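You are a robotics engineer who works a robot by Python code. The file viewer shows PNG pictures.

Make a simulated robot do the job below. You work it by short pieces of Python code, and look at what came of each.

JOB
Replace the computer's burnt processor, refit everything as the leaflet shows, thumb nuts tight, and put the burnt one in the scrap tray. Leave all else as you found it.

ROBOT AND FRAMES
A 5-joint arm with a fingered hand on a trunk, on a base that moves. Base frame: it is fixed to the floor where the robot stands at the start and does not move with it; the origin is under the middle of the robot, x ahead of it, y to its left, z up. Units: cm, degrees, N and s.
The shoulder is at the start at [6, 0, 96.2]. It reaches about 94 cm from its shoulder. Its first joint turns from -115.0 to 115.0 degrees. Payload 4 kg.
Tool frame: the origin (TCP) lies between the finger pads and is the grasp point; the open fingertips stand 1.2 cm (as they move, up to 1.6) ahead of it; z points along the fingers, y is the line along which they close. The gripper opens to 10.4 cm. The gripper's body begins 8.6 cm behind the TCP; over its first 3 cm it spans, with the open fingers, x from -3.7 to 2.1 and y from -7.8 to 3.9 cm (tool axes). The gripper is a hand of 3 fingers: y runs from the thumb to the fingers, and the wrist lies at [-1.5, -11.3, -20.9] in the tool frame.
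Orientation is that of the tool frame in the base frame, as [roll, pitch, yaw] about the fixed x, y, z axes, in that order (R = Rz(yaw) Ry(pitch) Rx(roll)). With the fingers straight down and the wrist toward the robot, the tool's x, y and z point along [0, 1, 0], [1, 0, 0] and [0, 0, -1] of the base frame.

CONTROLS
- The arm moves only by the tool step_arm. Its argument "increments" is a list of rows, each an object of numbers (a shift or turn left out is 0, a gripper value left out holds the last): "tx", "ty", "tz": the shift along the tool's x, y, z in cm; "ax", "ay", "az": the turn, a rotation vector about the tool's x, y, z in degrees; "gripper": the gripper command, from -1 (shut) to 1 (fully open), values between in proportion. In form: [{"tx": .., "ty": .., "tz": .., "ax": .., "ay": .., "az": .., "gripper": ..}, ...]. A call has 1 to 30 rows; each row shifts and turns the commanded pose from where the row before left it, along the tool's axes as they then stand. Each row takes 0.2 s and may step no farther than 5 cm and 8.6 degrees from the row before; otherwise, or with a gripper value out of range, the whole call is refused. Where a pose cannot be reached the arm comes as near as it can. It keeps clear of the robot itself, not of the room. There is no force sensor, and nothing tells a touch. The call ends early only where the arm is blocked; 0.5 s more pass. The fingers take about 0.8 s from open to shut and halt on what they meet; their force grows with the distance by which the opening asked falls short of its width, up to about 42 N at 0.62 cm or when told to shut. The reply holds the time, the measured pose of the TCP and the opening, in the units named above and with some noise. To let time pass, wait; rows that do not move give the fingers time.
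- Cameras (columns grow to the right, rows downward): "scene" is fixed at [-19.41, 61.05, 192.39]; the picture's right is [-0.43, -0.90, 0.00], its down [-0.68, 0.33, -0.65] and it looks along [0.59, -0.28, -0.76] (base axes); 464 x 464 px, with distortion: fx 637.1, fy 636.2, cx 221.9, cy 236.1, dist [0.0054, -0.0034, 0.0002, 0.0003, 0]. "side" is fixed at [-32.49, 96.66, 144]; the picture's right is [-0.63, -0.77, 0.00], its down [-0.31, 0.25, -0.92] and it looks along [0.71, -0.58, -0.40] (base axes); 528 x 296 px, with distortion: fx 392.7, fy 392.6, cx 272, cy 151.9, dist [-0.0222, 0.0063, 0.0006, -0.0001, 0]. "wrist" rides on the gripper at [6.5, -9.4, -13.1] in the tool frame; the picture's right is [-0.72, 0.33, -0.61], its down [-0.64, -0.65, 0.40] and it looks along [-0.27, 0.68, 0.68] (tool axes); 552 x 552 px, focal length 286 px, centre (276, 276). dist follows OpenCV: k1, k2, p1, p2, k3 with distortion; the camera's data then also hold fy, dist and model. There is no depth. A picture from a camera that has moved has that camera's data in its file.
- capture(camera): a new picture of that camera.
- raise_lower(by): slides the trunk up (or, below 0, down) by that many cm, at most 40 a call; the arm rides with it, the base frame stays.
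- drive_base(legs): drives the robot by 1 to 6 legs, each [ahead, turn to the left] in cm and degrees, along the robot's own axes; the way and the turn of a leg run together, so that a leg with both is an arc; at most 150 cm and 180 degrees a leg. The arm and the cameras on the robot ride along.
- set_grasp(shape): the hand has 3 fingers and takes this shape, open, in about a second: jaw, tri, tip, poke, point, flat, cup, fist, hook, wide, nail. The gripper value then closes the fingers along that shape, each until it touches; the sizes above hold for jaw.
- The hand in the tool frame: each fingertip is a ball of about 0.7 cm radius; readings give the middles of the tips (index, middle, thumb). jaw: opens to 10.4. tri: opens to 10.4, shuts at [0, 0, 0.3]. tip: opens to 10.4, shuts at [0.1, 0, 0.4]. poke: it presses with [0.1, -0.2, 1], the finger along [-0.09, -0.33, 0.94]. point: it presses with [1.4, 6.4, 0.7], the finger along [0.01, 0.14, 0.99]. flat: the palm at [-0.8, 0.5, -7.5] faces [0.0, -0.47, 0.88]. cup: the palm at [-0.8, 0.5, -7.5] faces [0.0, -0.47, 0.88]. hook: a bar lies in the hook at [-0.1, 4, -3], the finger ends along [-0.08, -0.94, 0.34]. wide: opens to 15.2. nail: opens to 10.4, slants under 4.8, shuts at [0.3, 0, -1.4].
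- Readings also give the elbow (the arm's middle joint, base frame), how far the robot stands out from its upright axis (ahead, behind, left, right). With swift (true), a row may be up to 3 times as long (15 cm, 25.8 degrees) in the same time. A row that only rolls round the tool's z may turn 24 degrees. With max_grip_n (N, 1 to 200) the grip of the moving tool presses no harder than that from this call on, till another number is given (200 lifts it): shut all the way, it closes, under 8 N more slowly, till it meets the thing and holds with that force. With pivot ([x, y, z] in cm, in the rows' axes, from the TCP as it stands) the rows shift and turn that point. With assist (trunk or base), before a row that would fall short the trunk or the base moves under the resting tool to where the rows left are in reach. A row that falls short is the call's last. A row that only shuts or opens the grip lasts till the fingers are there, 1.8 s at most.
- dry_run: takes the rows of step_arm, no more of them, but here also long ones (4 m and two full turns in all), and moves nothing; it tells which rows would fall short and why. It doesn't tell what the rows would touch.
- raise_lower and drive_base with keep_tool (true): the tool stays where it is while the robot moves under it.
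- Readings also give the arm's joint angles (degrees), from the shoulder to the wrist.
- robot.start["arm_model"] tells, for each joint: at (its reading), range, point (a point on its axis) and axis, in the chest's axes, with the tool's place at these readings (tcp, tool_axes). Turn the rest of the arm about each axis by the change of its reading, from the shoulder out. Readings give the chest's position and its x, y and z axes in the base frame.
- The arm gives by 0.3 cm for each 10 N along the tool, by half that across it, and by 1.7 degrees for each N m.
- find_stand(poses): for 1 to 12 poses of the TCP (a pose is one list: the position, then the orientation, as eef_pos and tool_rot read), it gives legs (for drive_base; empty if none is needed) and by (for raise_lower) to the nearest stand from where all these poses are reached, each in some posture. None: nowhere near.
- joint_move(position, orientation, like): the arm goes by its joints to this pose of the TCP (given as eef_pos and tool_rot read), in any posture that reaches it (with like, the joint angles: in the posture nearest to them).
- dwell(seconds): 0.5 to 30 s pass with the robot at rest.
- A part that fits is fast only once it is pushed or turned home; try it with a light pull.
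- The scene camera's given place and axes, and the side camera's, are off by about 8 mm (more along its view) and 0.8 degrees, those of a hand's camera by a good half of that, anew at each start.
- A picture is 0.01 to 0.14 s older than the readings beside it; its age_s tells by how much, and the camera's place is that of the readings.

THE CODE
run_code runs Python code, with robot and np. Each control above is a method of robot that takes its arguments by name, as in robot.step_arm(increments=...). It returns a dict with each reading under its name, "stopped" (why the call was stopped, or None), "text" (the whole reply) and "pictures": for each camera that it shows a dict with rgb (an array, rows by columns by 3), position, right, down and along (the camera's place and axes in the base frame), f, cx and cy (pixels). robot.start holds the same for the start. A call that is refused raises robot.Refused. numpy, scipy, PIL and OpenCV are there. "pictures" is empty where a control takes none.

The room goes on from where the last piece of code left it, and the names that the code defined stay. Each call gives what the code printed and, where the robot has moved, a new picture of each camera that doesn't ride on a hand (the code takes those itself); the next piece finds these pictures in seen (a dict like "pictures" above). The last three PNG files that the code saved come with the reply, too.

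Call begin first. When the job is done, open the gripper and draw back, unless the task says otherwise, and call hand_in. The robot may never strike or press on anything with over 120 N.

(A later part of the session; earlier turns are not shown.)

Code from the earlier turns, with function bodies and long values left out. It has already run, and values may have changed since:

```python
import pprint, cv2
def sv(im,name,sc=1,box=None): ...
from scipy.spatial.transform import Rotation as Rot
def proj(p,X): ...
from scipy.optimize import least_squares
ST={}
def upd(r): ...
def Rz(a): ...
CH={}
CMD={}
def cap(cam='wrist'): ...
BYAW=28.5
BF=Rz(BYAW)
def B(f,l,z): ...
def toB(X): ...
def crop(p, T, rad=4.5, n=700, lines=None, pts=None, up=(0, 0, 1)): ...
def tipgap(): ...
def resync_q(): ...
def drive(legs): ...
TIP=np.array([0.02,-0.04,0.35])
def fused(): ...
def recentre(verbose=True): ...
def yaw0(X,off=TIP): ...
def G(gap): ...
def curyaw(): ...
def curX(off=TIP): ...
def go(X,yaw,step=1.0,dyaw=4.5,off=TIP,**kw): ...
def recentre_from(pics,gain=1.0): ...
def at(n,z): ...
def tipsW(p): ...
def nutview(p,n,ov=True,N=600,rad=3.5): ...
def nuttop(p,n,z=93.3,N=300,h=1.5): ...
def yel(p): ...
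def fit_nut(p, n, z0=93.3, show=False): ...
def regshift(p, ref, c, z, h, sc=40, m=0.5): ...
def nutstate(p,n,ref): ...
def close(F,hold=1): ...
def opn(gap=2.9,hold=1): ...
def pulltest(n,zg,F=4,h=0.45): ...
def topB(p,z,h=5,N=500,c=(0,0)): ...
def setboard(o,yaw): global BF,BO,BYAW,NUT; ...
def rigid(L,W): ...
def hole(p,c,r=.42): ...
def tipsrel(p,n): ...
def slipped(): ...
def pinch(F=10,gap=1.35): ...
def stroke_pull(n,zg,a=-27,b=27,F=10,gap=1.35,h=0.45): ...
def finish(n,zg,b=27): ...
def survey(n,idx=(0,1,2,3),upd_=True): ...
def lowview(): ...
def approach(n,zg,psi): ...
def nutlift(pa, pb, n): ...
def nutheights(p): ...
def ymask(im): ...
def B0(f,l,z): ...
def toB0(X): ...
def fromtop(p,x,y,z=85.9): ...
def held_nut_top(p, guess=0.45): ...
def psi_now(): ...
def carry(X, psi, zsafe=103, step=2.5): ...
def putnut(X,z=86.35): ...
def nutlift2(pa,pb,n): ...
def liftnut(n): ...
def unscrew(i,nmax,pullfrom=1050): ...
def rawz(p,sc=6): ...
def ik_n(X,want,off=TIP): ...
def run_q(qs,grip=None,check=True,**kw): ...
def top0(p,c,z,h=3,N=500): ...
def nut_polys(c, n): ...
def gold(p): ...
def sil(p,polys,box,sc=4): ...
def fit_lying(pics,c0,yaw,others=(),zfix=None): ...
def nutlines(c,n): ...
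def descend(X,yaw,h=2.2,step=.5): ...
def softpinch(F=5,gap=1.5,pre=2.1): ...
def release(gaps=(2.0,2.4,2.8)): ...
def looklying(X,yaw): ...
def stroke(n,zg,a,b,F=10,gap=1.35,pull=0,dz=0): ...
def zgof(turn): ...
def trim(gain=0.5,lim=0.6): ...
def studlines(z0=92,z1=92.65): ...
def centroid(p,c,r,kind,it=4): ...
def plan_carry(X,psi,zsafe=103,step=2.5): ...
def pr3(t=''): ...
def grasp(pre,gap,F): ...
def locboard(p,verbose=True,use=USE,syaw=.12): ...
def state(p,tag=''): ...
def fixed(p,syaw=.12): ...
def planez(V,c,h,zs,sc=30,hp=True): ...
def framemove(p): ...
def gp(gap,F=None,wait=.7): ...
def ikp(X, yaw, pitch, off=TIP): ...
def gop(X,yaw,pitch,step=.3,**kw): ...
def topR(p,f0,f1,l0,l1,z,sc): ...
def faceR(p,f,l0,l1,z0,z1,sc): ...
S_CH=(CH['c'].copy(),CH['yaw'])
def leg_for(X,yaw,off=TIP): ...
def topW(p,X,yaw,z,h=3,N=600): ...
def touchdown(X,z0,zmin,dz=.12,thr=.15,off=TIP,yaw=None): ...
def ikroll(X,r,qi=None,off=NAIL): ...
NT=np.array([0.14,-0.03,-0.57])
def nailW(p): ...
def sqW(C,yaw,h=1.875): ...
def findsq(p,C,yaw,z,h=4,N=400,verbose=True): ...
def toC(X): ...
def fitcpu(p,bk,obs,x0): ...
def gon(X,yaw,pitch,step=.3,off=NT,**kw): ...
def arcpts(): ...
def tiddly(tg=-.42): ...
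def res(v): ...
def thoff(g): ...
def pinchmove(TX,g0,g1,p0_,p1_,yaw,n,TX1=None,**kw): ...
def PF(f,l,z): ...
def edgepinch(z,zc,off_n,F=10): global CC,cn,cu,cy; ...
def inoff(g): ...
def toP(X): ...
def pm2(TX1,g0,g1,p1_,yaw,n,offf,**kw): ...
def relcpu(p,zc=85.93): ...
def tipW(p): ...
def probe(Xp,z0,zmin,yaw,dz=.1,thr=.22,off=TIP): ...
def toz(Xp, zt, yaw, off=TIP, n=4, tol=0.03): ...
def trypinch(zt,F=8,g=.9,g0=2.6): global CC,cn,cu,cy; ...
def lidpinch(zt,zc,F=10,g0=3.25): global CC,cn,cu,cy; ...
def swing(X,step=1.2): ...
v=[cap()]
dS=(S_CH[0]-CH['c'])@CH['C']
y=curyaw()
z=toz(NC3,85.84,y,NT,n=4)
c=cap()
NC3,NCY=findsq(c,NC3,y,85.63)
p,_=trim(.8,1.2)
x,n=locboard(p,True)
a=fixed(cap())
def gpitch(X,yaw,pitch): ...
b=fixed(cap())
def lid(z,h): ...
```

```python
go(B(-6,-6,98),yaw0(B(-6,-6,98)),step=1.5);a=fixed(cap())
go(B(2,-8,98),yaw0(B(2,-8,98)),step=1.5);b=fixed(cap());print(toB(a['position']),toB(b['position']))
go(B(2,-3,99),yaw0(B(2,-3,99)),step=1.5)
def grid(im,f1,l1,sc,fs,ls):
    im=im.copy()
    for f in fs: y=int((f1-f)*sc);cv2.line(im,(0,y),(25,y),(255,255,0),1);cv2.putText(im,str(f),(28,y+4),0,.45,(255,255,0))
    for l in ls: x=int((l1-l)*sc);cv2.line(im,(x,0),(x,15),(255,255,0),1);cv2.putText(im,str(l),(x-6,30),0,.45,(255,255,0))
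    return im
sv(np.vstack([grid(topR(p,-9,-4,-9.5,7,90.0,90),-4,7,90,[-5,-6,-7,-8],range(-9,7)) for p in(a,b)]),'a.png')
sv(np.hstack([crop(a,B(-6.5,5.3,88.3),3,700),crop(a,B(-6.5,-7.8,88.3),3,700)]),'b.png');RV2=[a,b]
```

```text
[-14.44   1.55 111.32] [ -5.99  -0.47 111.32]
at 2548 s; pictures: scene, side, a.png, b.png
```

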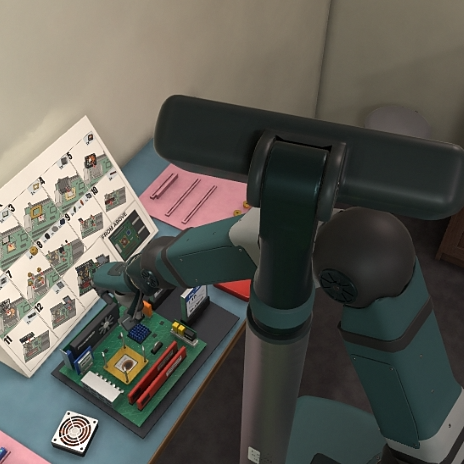

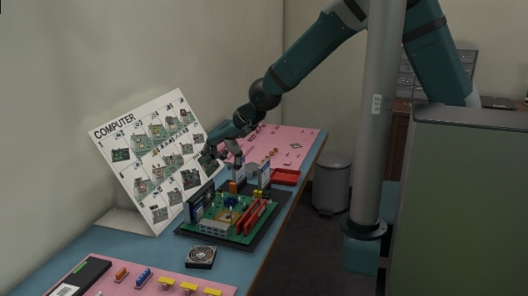

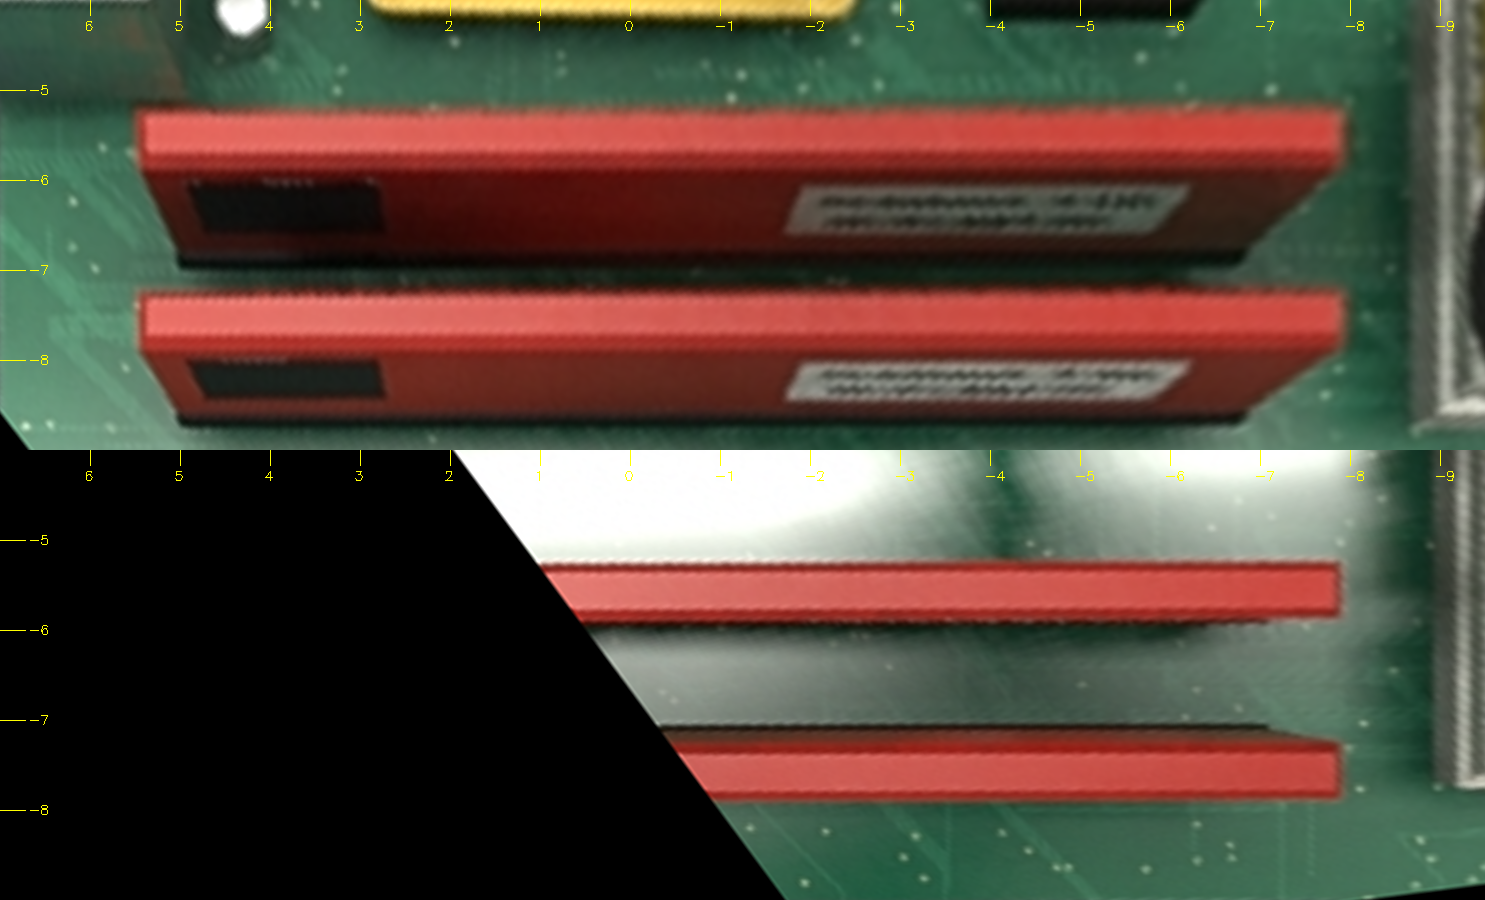

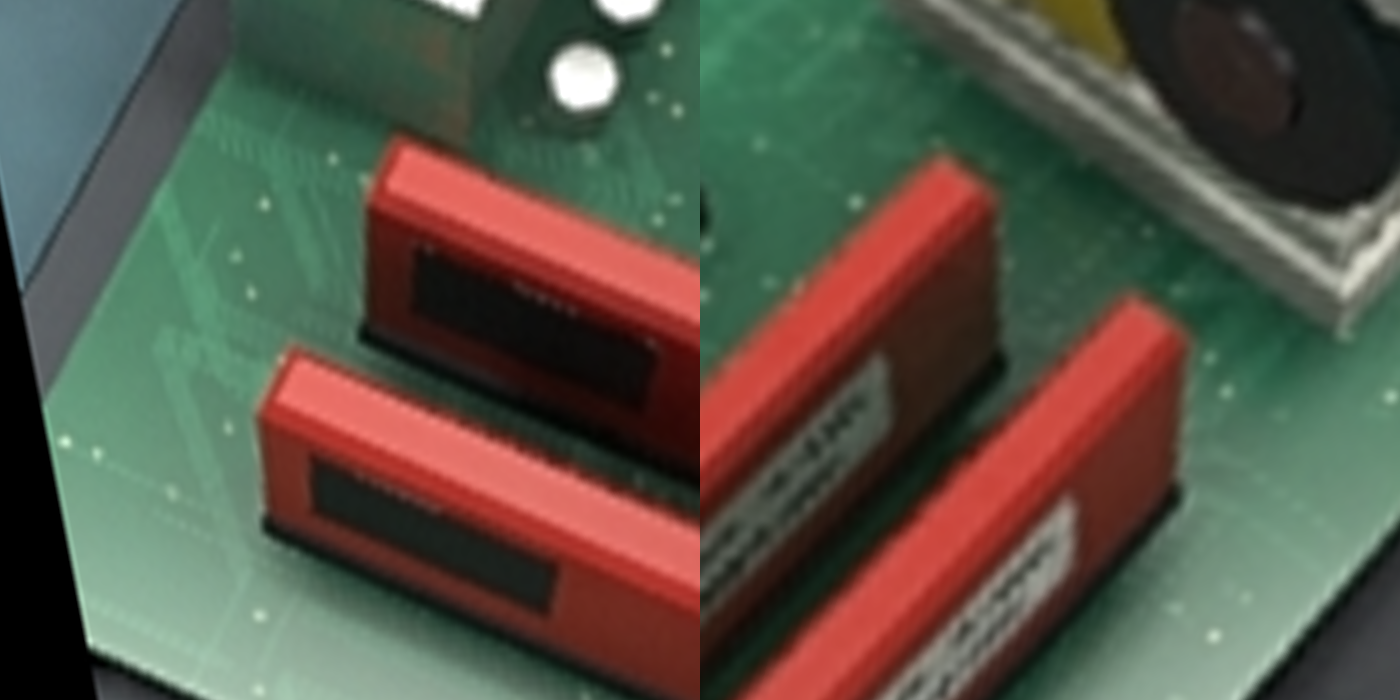

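```python
gp(1.15,20);pr3()
RP=np.array([-5.79,0.0]);yR=BYAW
def nailB(p):
    q=fixed(p);return toB(q['tool'][0]+q['tool'][1]@NT)
def servo(T,yaw,n=2,gain=.7,step=.5,axes=(1,1,1),tol=.04):
    # T: wanted nail place in the board frame; the aim offset AIM is kept between calls
    global AIM
    for k in range(n):
        go(B(*(np.array(T)+AIM)),yaw,step=step,off=NT);p=cap();e=(nailB(p)-T)*axes
        if np.abs(e).max()<tol:break
        AIM=AIM-gain*np.clip(e,-.3,.3)
    print('at',nailB(p),'aim',AIM);return p
AIM=np.zeros(3);print(yaw0(B(*RP,90),NT))
go(B(*RP,96),yR,step=1.2,off=NT);trim(.5,1)
a=servo([*RP,93.5],yR,step=.8);b=servo([*RP,91.5],yR);c=servo([*RP,90.4],yR,step=.3)
def ramlines(f0=-5.23,f1=-5.9,z=90): return [[B(f0,5.47,z),B(f0,-7.93,z),B(f1,-7.93,z),B(f1,5.47,z),B(f0,5.47,z)]]
sv(np.hstack([crop(fixed(p),B(-4.5,-.5,90.5),4.2,750,pts=tipsW(fixed(p))[::2]) for p in(b,c)]),'a.png')
```

```text
1.14 1.33 [[0.28, 1.28, -1.4], [-0.91, -0.44, -4.67], [0.09, -1.45, -1.52]] 2549.8
28.51823714270067
at [-5.7  -0.01 93.45] aim [-0.12  0.01  0.06]
at [-5.84 -0.05 91.46] aim [-0.11  0.04  0.03]
at [-5.84  0.05 90.36] aim [-0.04 -0.03  0.08]
at 2557 s; pictures: scene, side, a.png
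```

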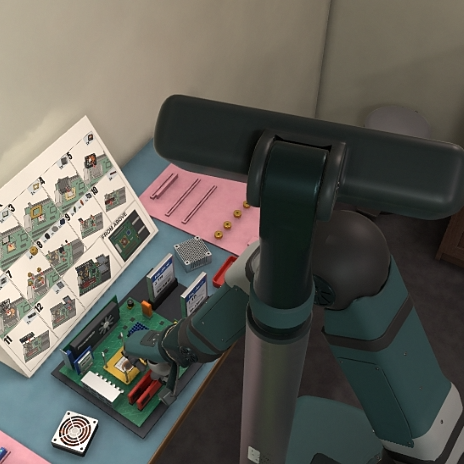

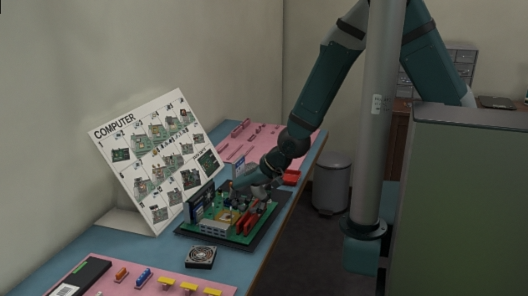

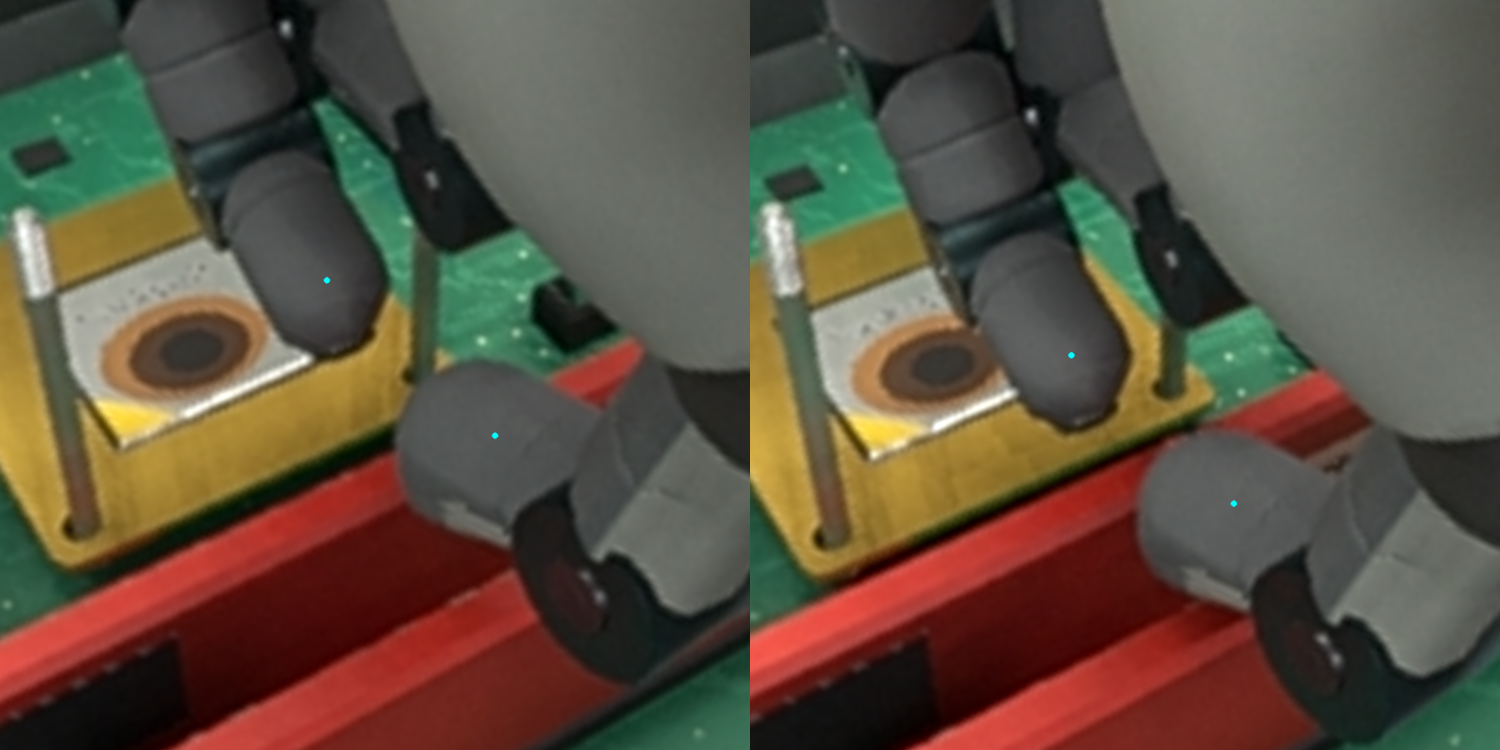

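```python
RP=np.array([-5.72,0.0])
for z in(90.1,89.9,89.72):
    go(B(*(np.r_[RP,z]+AIM)),yR,off=NT);p=cap();print(z,nailB(p),locboard(p,False)[0][:3]@BF)
a=p
gp(-.5,20,.7);pr3('shut');b=cap();print(nailB(b),locboard(b,False)[0][:3]@BF)
sv(np.hstack([crop(fixed(p),B(-5,-.5,90.2),3.5,700,pts=tipsW(fixed(p))[::2]) for p in(a,b)]),'a.png');print(G(-.5))
```

```text
90.1 [-5.68 -0.03 90.16] [ 0.05 -0.02 -0.01]
89.9 [-5.7  -0.03 90.04] [-0.    0.03  0.04]
89.72 [-5.69  0.   90.  ] [-0.03  0.02  0.02]
Traceback (most recent call last):
  File "code178", line 5, in <module>
    gp(-.5,20,.7);pr3('shut');b=cap();print(nailB(b),locboard(b,False)[0][:3]@BF)
    ~~^^^^^^^^^^^
  File "code96", line 4, in gp
    upd(robot.step_arm(increments=[{'gripper':G(gap)},{},{}],**kw));upd(robot.dwell(seconds=max(.5,wait)))
        ~~~~~~~~~~~~~~^^^^^^^^^^^^^^^^^^^^^^^^^^^^^^^^^^^^^^^^^^^^
Refused: -1.0965250965250966 is not a number from -1 to 1
at 2558 s; pictures: scene, side
```

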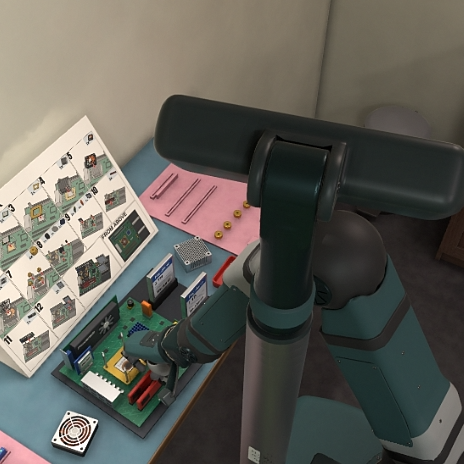

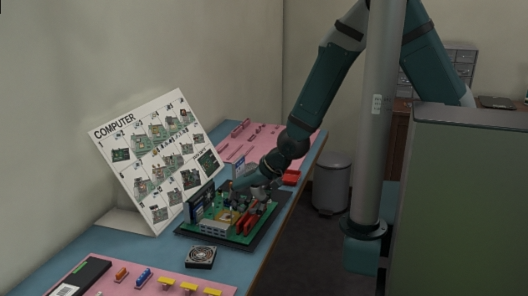

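```python
p=cap();pr3();q=fixed(p);print([toB(t) for t in tipsW(q)],np.degrees(Rot.from_matrix(CMD['R'].T@p['tool'][1]).as_rotvec()))
sv(np.hstack([crop(q,B(-5.5,-.5,90.2),3.8,900,pts=tipsW(q)[::2],lines=ramlines()+ramlines(-7.23,-7.88)+[[B(-2.5,-2.5,87.5),B(-2.5,-2.5,92.8)]])]),'a.png')
```

```text
1.21 1.22 [[0.28, 1.28, -1.4], [-0.91, -0.44, -4.67], [0.17, -1.34, -1.51]] 2558.2
[array([-4.38,  0.15, 90.83]), array([-6.1 , -1.01, 94.11]), array([-7.  ,  0.04, 90.94])] [-0.02 -0.09 -0.16]
at 2558 s; pictures: a.png
```

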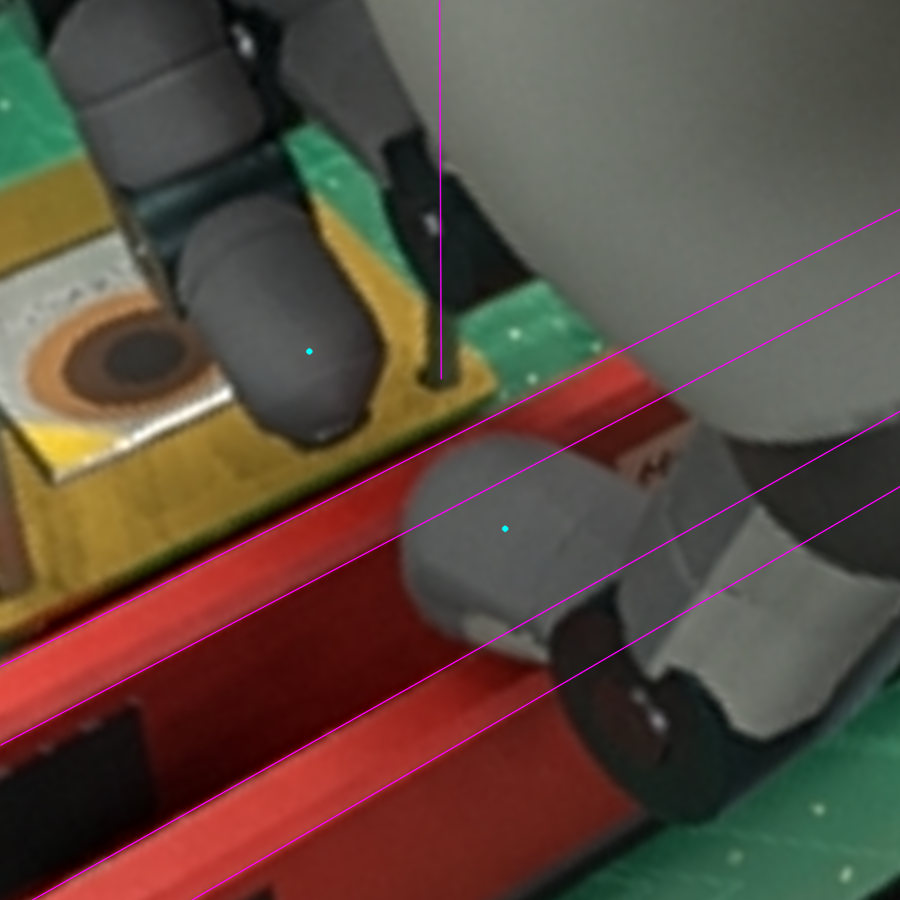

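```python
go(B(*(np.r_[RP,90.3]+AIM)),yR,off=NT);gp(.75,20);pr3()
PT=-7;RP=np.array([-5.74,0.05])
for z in(90.4,90.1,89.9,89.78):
    gon(B(*(np.r_[RP,z]+AIM)),yR,PT,off=NT);p=cap();print(z,nailB(p),locboard(p,False)[0][:3]@BF,p['tips'][::2].ravel())
q=fixed(p)
sv(np.hstack([crop(q,B(-5.5,-.5,90.2),3.3,800,pts=tipsW(q)[::2],lines=ramlines()+ramlines(-7.23,-7.88))]),'a.png')
```

```text
0.68 0.92 [[0.35, 1.15, -1.24], [-0.91, -0.44, -4.67], [0.33, -1.17, -1.51]] 2560.5
90.4 [-5.61  0.02 90.4 ] [-0.04 -0.06 -0.02] [ 0.35  1.15 -1.24  0.33 -1.17 -1.51]
90.1 [-5.58  0.03 90.15] [-0.08 -0.01 -0.07] [ 0.35  1.15 -1.24  0.33 -1.17 -1.51]
89.9 [-5.63  0.04 89.86] [ 0.08 -0.03 -0.02] [ 0.35  1.15 -1.24  0.33 -1.17 -1.51]
89.78 [-5.63  0.04 89.79] [-0.09 -0.07  0.  ] [ 0.35  1.15 -1.24  0.33 -1.17 -1.51]
at 2563 s; pictures: scene, side, a.png
```

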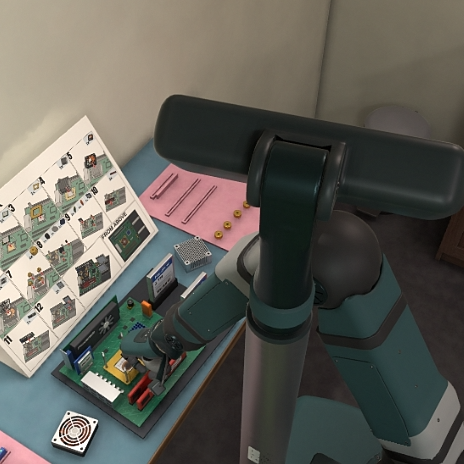

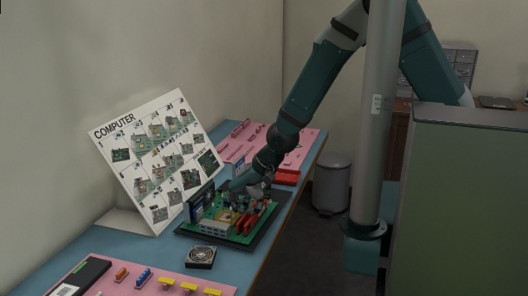

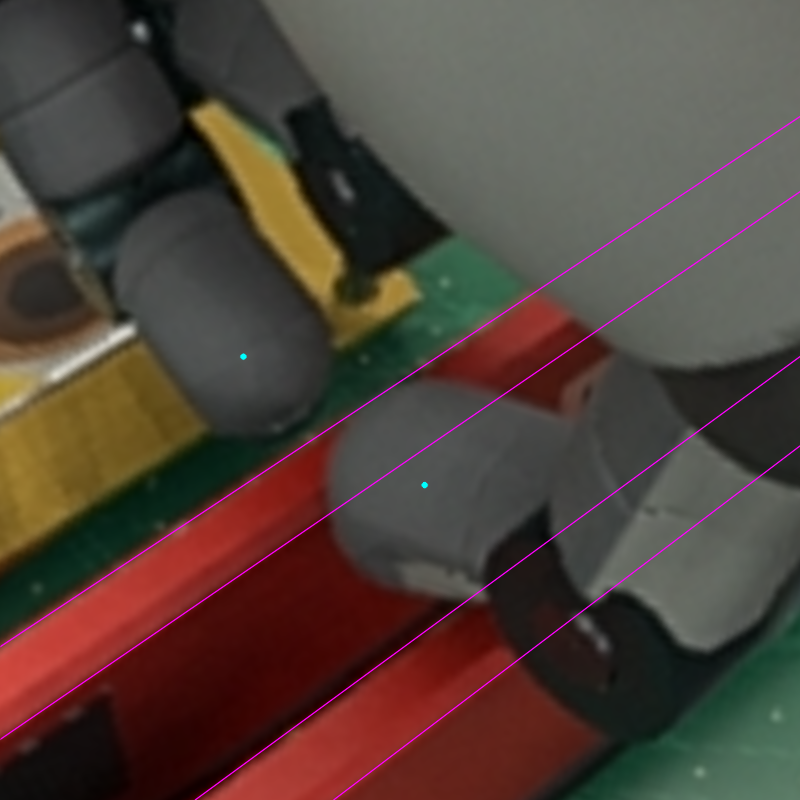

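```python
RP=np.array([-5.86,0.05]);gon(B(*(np.r_[RP,89.73]+AIM)),yR,PT,off=NT);p=cap();print(nailB(p))
upd(robot.step_arm(increments=[{'gripper':-1},{},{}],max_grip_n=22));upd(robot.dwell(seconds=.7));pr3('shut');b=cap();print(nailB(b),locboard(b,False)[0][:3]@BF);RREF=fixed(b)
def ramrise(p):
    q=fixed(p);out=[]
    for l in(4.0,):
        zs=np.arange(-.2,1.2,.02);ref=faceR(RREF,-5.9,l-1.5,l+1.6,88.6,90.1,30).astype(np.float32)
        e=[np.abs(faceR(q,-5.9,l-1.5,l+1.6,88.6+dz,90.1+dz,30).astype(np.float32)-ref).mean() for dz in zs];out.append(round(float(zs[np.argmin(e)]),2))
    return out
v=[b]
for z in(89.85,89.97,90.09,90.21):
    gon(B(*(np.r_[RP,z]+AIM)),yR,PT,off=NT);p=cap();v.append(p);print(z,nailB(p),locboard(p,False)[0][:3]@BF,'gap',ST['finger_gap'],tipgap(),'rise',ramrise(p))
    if tipgap()<.1:break
sv(np.hstack([crop(fixed(p),B(-5.5,1,89.8),4.3,750,lines=ramlines()) for p in(v[0],v[-1])]),'a.png')
```

```text
[-5.75  0.   89.74]
shut 0.06 0.31 [[0.38, 0.84, -1.3], [-0.9, -0.32, -5.81], [0.34, -0.87, -1.5]] 2565.4
[-5.69  0.01 89.74] [-0.05 -0.07  0.07]
89.85 [-5.69  0.01 89.74] [-0.05 -0.07  0.07] gap 0.06 0.31 rise [-0.0]
89.97 [-5.69  0.02 89.76] [-0.07 -0.08  0.07] gap 0.01 0.31 rise [-0.0]
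90.09 [-5.7   0.02 89.79] [-0.07 -0.1   0.08] gap 0.01 0.36 rise [-0.0]
90.21 [-5.72  0.03 89.82] [-0.07 -0.06  0.07] gap 0.01 0.32 rise [0.02]
at 2567 s; pictures: scene, side, a.png
```

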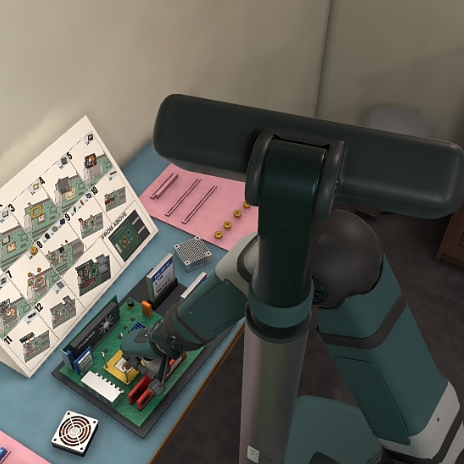

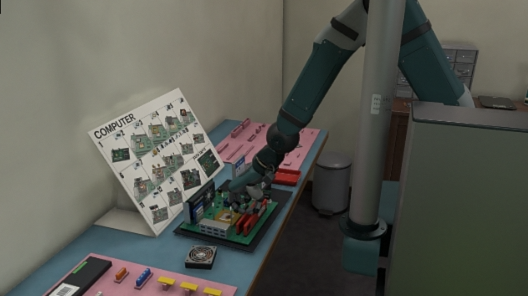

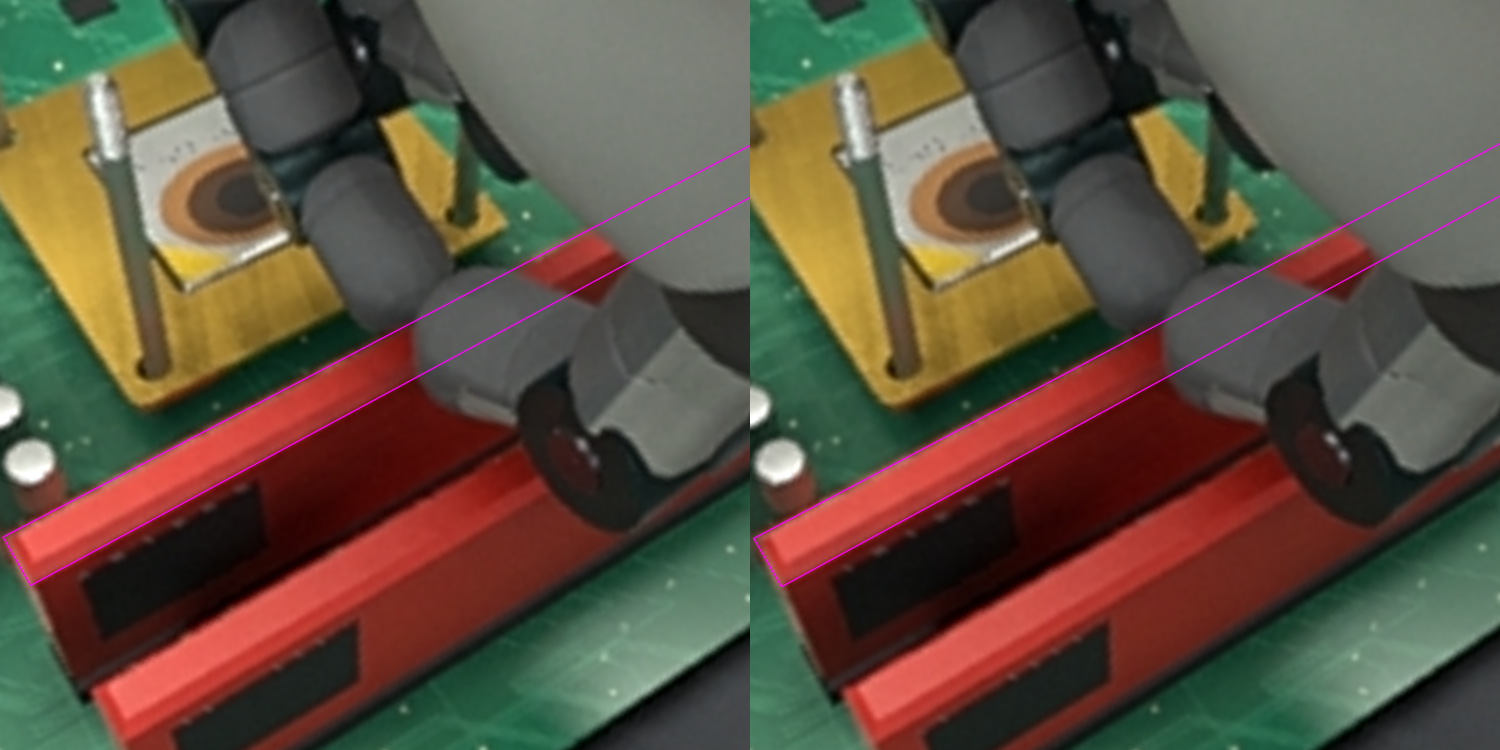

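```python
for z in(90.33,90.45,90.57):
    gon(B(*(np.r_[RP,z]+AIM)),yR,PT,off=NT);p=cap();v.append(p);lz=locboard(p,False)[0][:3]@BF;rr=ramrise(p);print(z,nailB(p),toB(nailW(p)),lz,'gap',ST['finger_gap'],tipgap(),'rise',rr)
    if tipgap()<.1 or rr[0]>.15 or abs(lz[2])>.2:break
sv(np.hstack([crop(fixed(p),B(-5.5,1,89.8),4.3,750,lines=ramlines()) for p in(v[-2],v[-1])]),'a.png')
```

```text
90.33 [-5.87  0.09 90.36] [-5.78  0.07 90.38] [ 0.08 -0.02  0.01] gap 0.01 0.35 rise [-0.2]
90.45 [-5.81  0.07 90.36] [-5.82  0.08 90.48] [-0.01  0.01  0.13] gap 0.01 0.35 rise [-0.2]
90.57 [-5.79  0.06 90.52] [-5.77 -0.01 90.57] [ 0.03 -0.07  0.06] gap 0.01 0.35 rise [-0.2]
at 2569 s; pictures: scene, side, a.png
```

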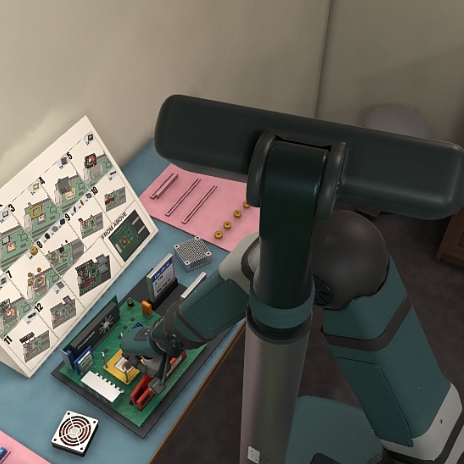

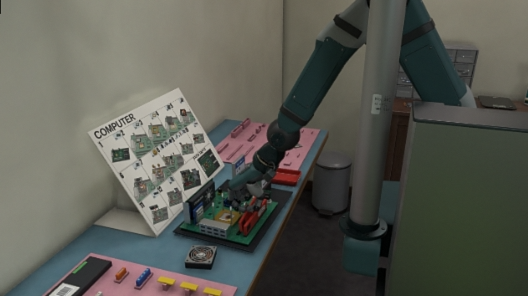

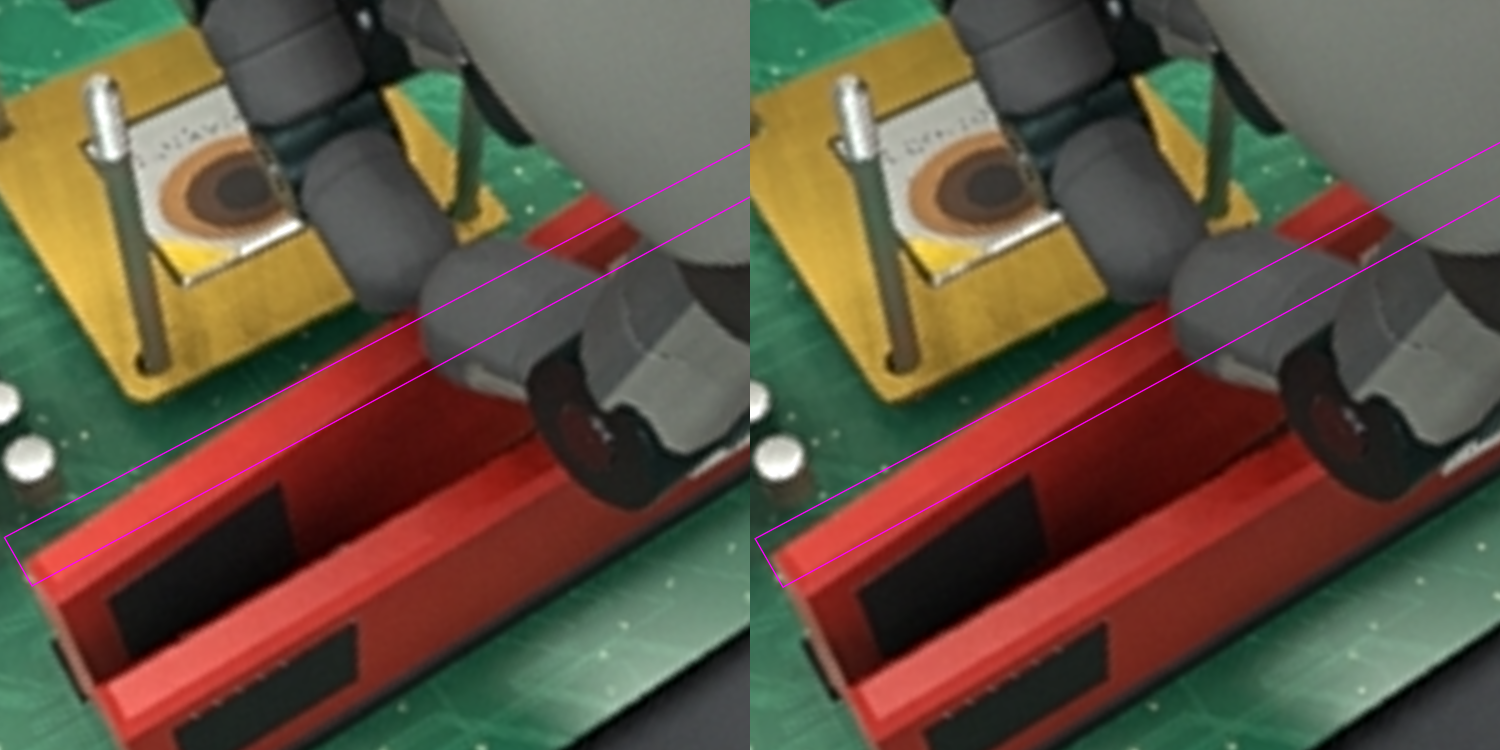

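```python
gon(B(-5.6,.05,91.6),yR,-3,step=.3,off=NT);pr3();a=cap();gon(B(-5.6,.05,94.6),yR,0,step=.5,off=NT);pr3();b=cap();print(nailB(b))
sv(np.hstack([a['rgb'],b['rgb']]),'a.png',1.5)
```

```text
0.01 0.35 [[0.32, 0.94, -1.18], [-0.89, -0.19, -5.86], [0.15, -0.81, -1.5]] 2570.1
 0.01 0.35 [[0.32, 0.94, -1.18], [-0.89, -0.19, -5.86], [0.15, -0.81, -1.5]] 2571.7
[-5.42  0.23 94.58]
at 2572 s; pictures: scene, side, a.png
```

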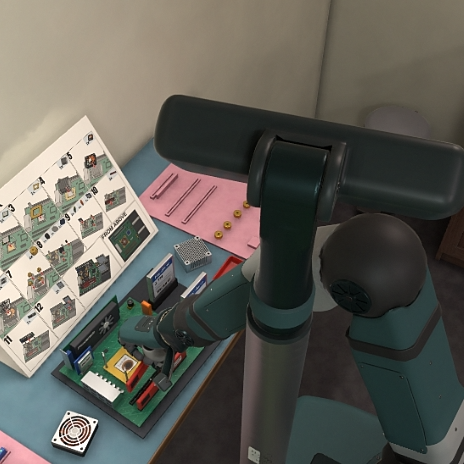

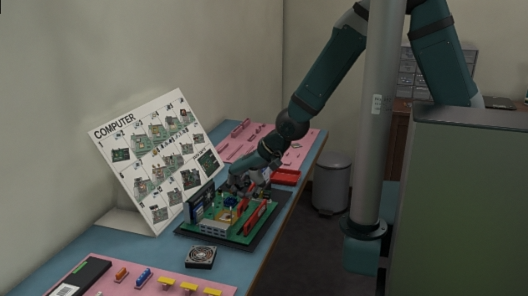

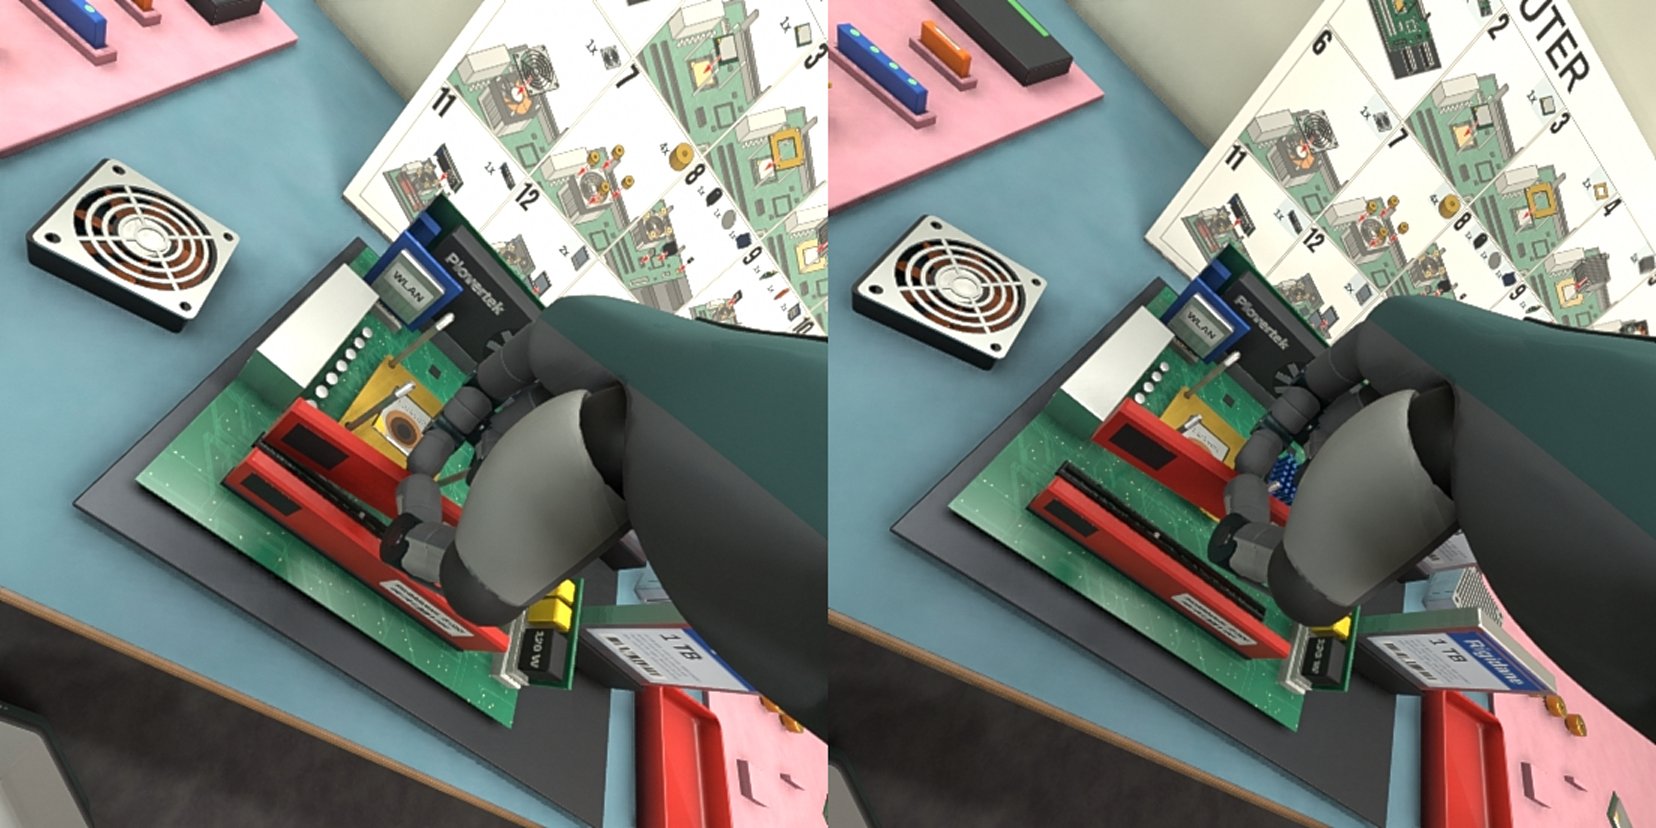

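```python
q=fixed(b);im=crop(q,B(-5.6,3.5,93.5),3.5,800);bk=crop.back
sv(np.hstack([im,crop(q,B(-5.6,3,87.3),3.5,800)]),'a.png')
sv(grid(topR(q,-7,-4,-9,7,87.4,95),-4,7,95,[-5,-5.5,-6,-6.5],range(-8,7)),'b.png');SLOTV=[q]
```

```text
at 2572 s; pictures: a.png, b.png
```

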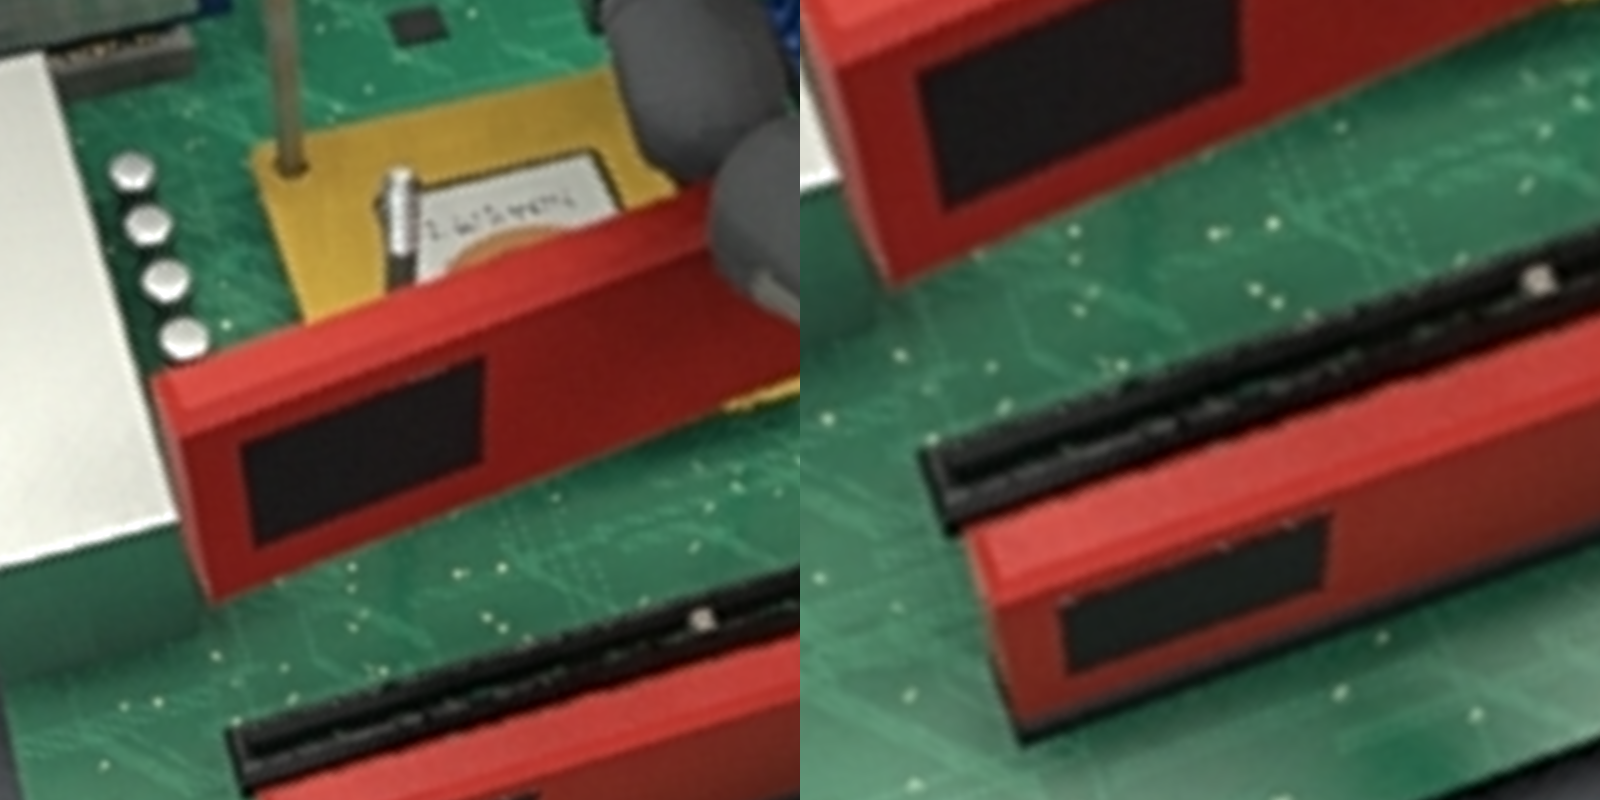

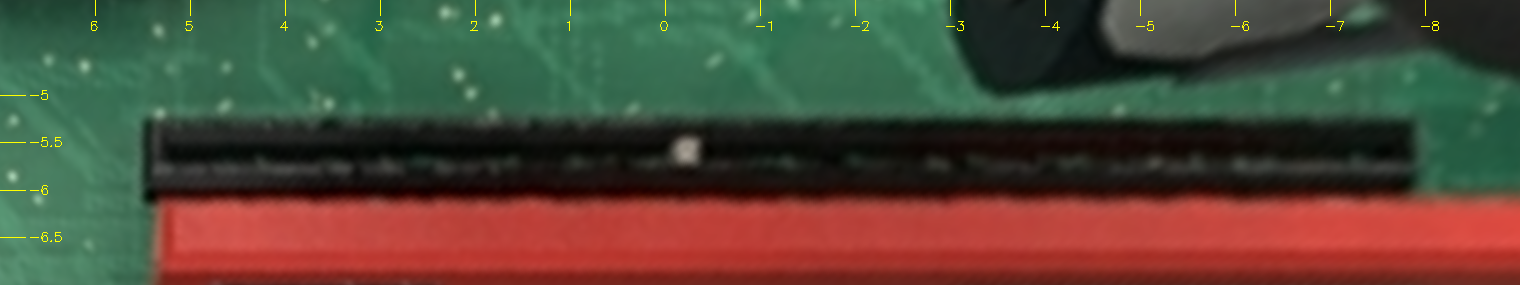

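```python
def fgrid(im,l1,z1,sc):
    im=im.copy()
    for z in np.arange(87,90.6,.5): y=int((z1-z)*sc);cv2.line(im,(0,y),(25,y),(255,255,0),1);cv2.putText(im,str(z),(28,y+4),0,.45,(255,255,0))
    for l in range(-8,7): x=int((l1-l)*sc);cv2.line(im,(x,0),(x,15),(255,255,0),1);cv2.putText(im,str(l),(x-6,30),0,.45,(255,255,0))
    return im
sv(np.hstack([fgrid(faceR(RREF,-5.9,1.5,6.5,86.5,90.5,150),6.5,90.5,150),fgrid(faceR(RREF,-7.88,1.5,6.5,86.5,90.5,150),6.5,90.5,150)]),'a.png')
```

```text
at 2572 s; pictures: a.png
```

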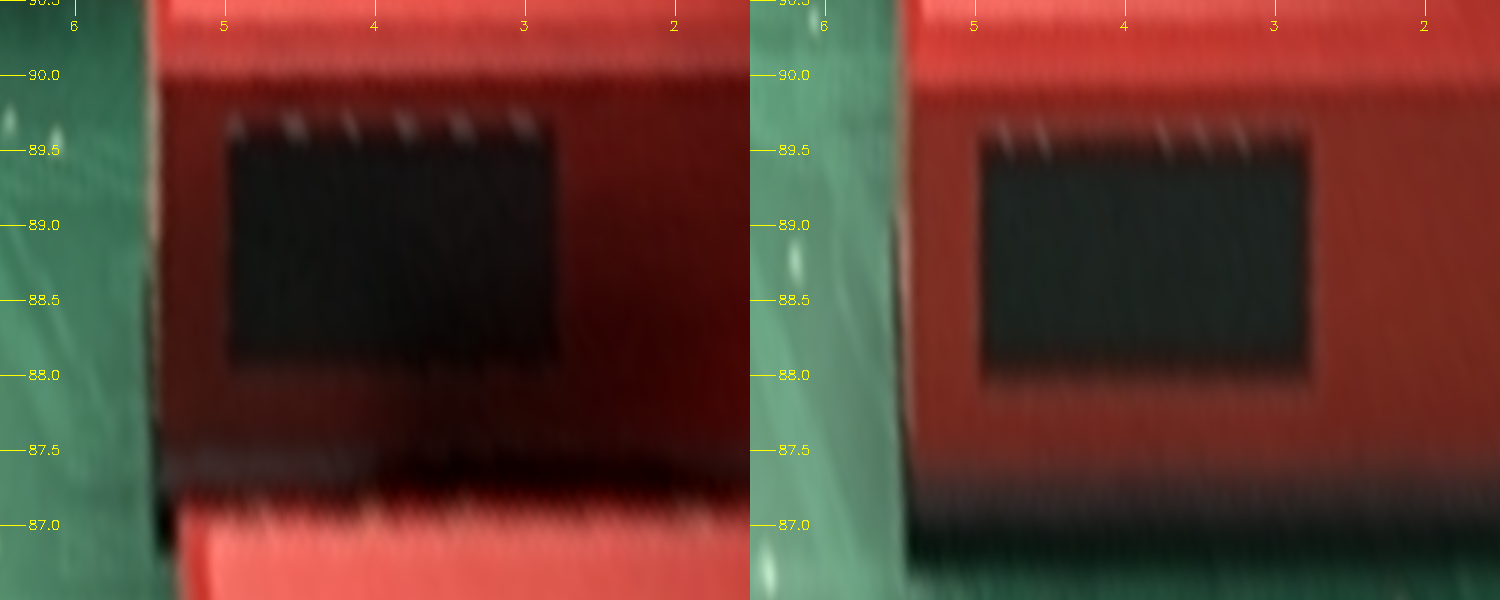

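```python
RO=np.array([-5.565,-1.23,87.45])  # stick origin: middle of the spreader's lower edge
def rampt(f,l,z): return np.array([f,l,z])-RO
RM=dict(TL=rampt(-5.88,4.97,89.62),TR=rampt(-5.88,2.78,89.62),BR=rampt(-5.88,2.78,88.05),BL=rampt(-5.88,4.97,88.05),nt=rampt(-5.88,5.44,89.93),nb=rampt(-5.88,5.44,87.45),ft=rampt(-5.25,5.46,89.95))
def ramedges(): 
    return [(RM['TL'],RM['TR']),(RM['TR'],RM['BR']),(RM['BR'],RM['BL']),(RM['BL'],RM['TL']),(RM['nt'],RM['nb']),(RM['nb'],rampt(-5.88,-7.9,87.45)),(RM['ft'],rampt(-5.25,-7.9,89.95)),(RM['ft'],RM['nt'])]
def fitram(q,bk,pts,lin,x0):
    uv={k:np.array(bk(*v)[1:]) for k,v in pts.items()};ul=[(e,np.array(bk(*v)[1:])) for e,v in lin]
    def W(v,s): return v[:3]+Rot.from_euler('xyz',v[3:6],degrees=True).as_matrix()@s
    def res(v):
        r=[proj(q,W(v,RM[k]))-u for k,u in uv.items()]
        for e,u in ul:
            a_=proj(q,W(v,RM[e]));b_=proj(q,W(v,RM[e]-[0,6,0]));d=(b_-a_)/np.linalg.norm(b_-a_);r.append([d[0]*(u-a_)[1]-d[1]*(u-a_)[0]])
        P,R=q['tool'];n=P+R@[.25,.2,-.6];loc=Rot.from_euler('xyz',v[3:6],degrees=True).as_matrix().T@(n-v[:3]);r.append([4*loc[0],2*(loc[2]-2.28)])
        return np.concatenate(r)
    o=least_squares(res,x0);P,R=q['tool'];Rr=Rot.from_euler('xyz',o.x[3:6],degrees=True).as_matrix()
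    print('fit',toB(o.x[:3]),o.x[3:],np.round(o.fun,1),'nail in stick',Rr.T@(P+R@NT-o.x[:3]))
    return R.T@(o.x[:3]-P),R.T@Rr,[[W(o.x,a_),W(o.x,b_)] for a_,b_ in ramedges()]
RH,RR,L=fitram(q,bk,dict(TL=(241,444),TR=(487,353),BR=(485,459),BL=(255,551),nt=(183,441),nb=(214,603),ft=(153,378)),[('ft',(690,183)),('nb',(720,412))],np.r_[B(-5.6,-1.2,92.3),0,0,29])
print(RH,RR);sv(crop(q,B(-5.6,1,93.5),5.5,800,lines=L),'a.png')
```

```text
fit [-5.28 -1.11 92.26] [-0.18  2.98 35.95] [ 0.3 -0.2  0.3 -0.3 -0.4  0.2  0.5  0.2  0.2 -0.3 -0.3  0.2 -0.5  0.2 -0.7  0.7  0.6  0.2] nail in stick [-0.1   1.34  2.32]
[-1.18  0.11  1.76] [[ 0.12  0.99  0.  ]
 [ 0.99 -0.12  0.05]
 [ 0.05 -0.   -1.  ]]
at 2572 s; pictures: a.png
```

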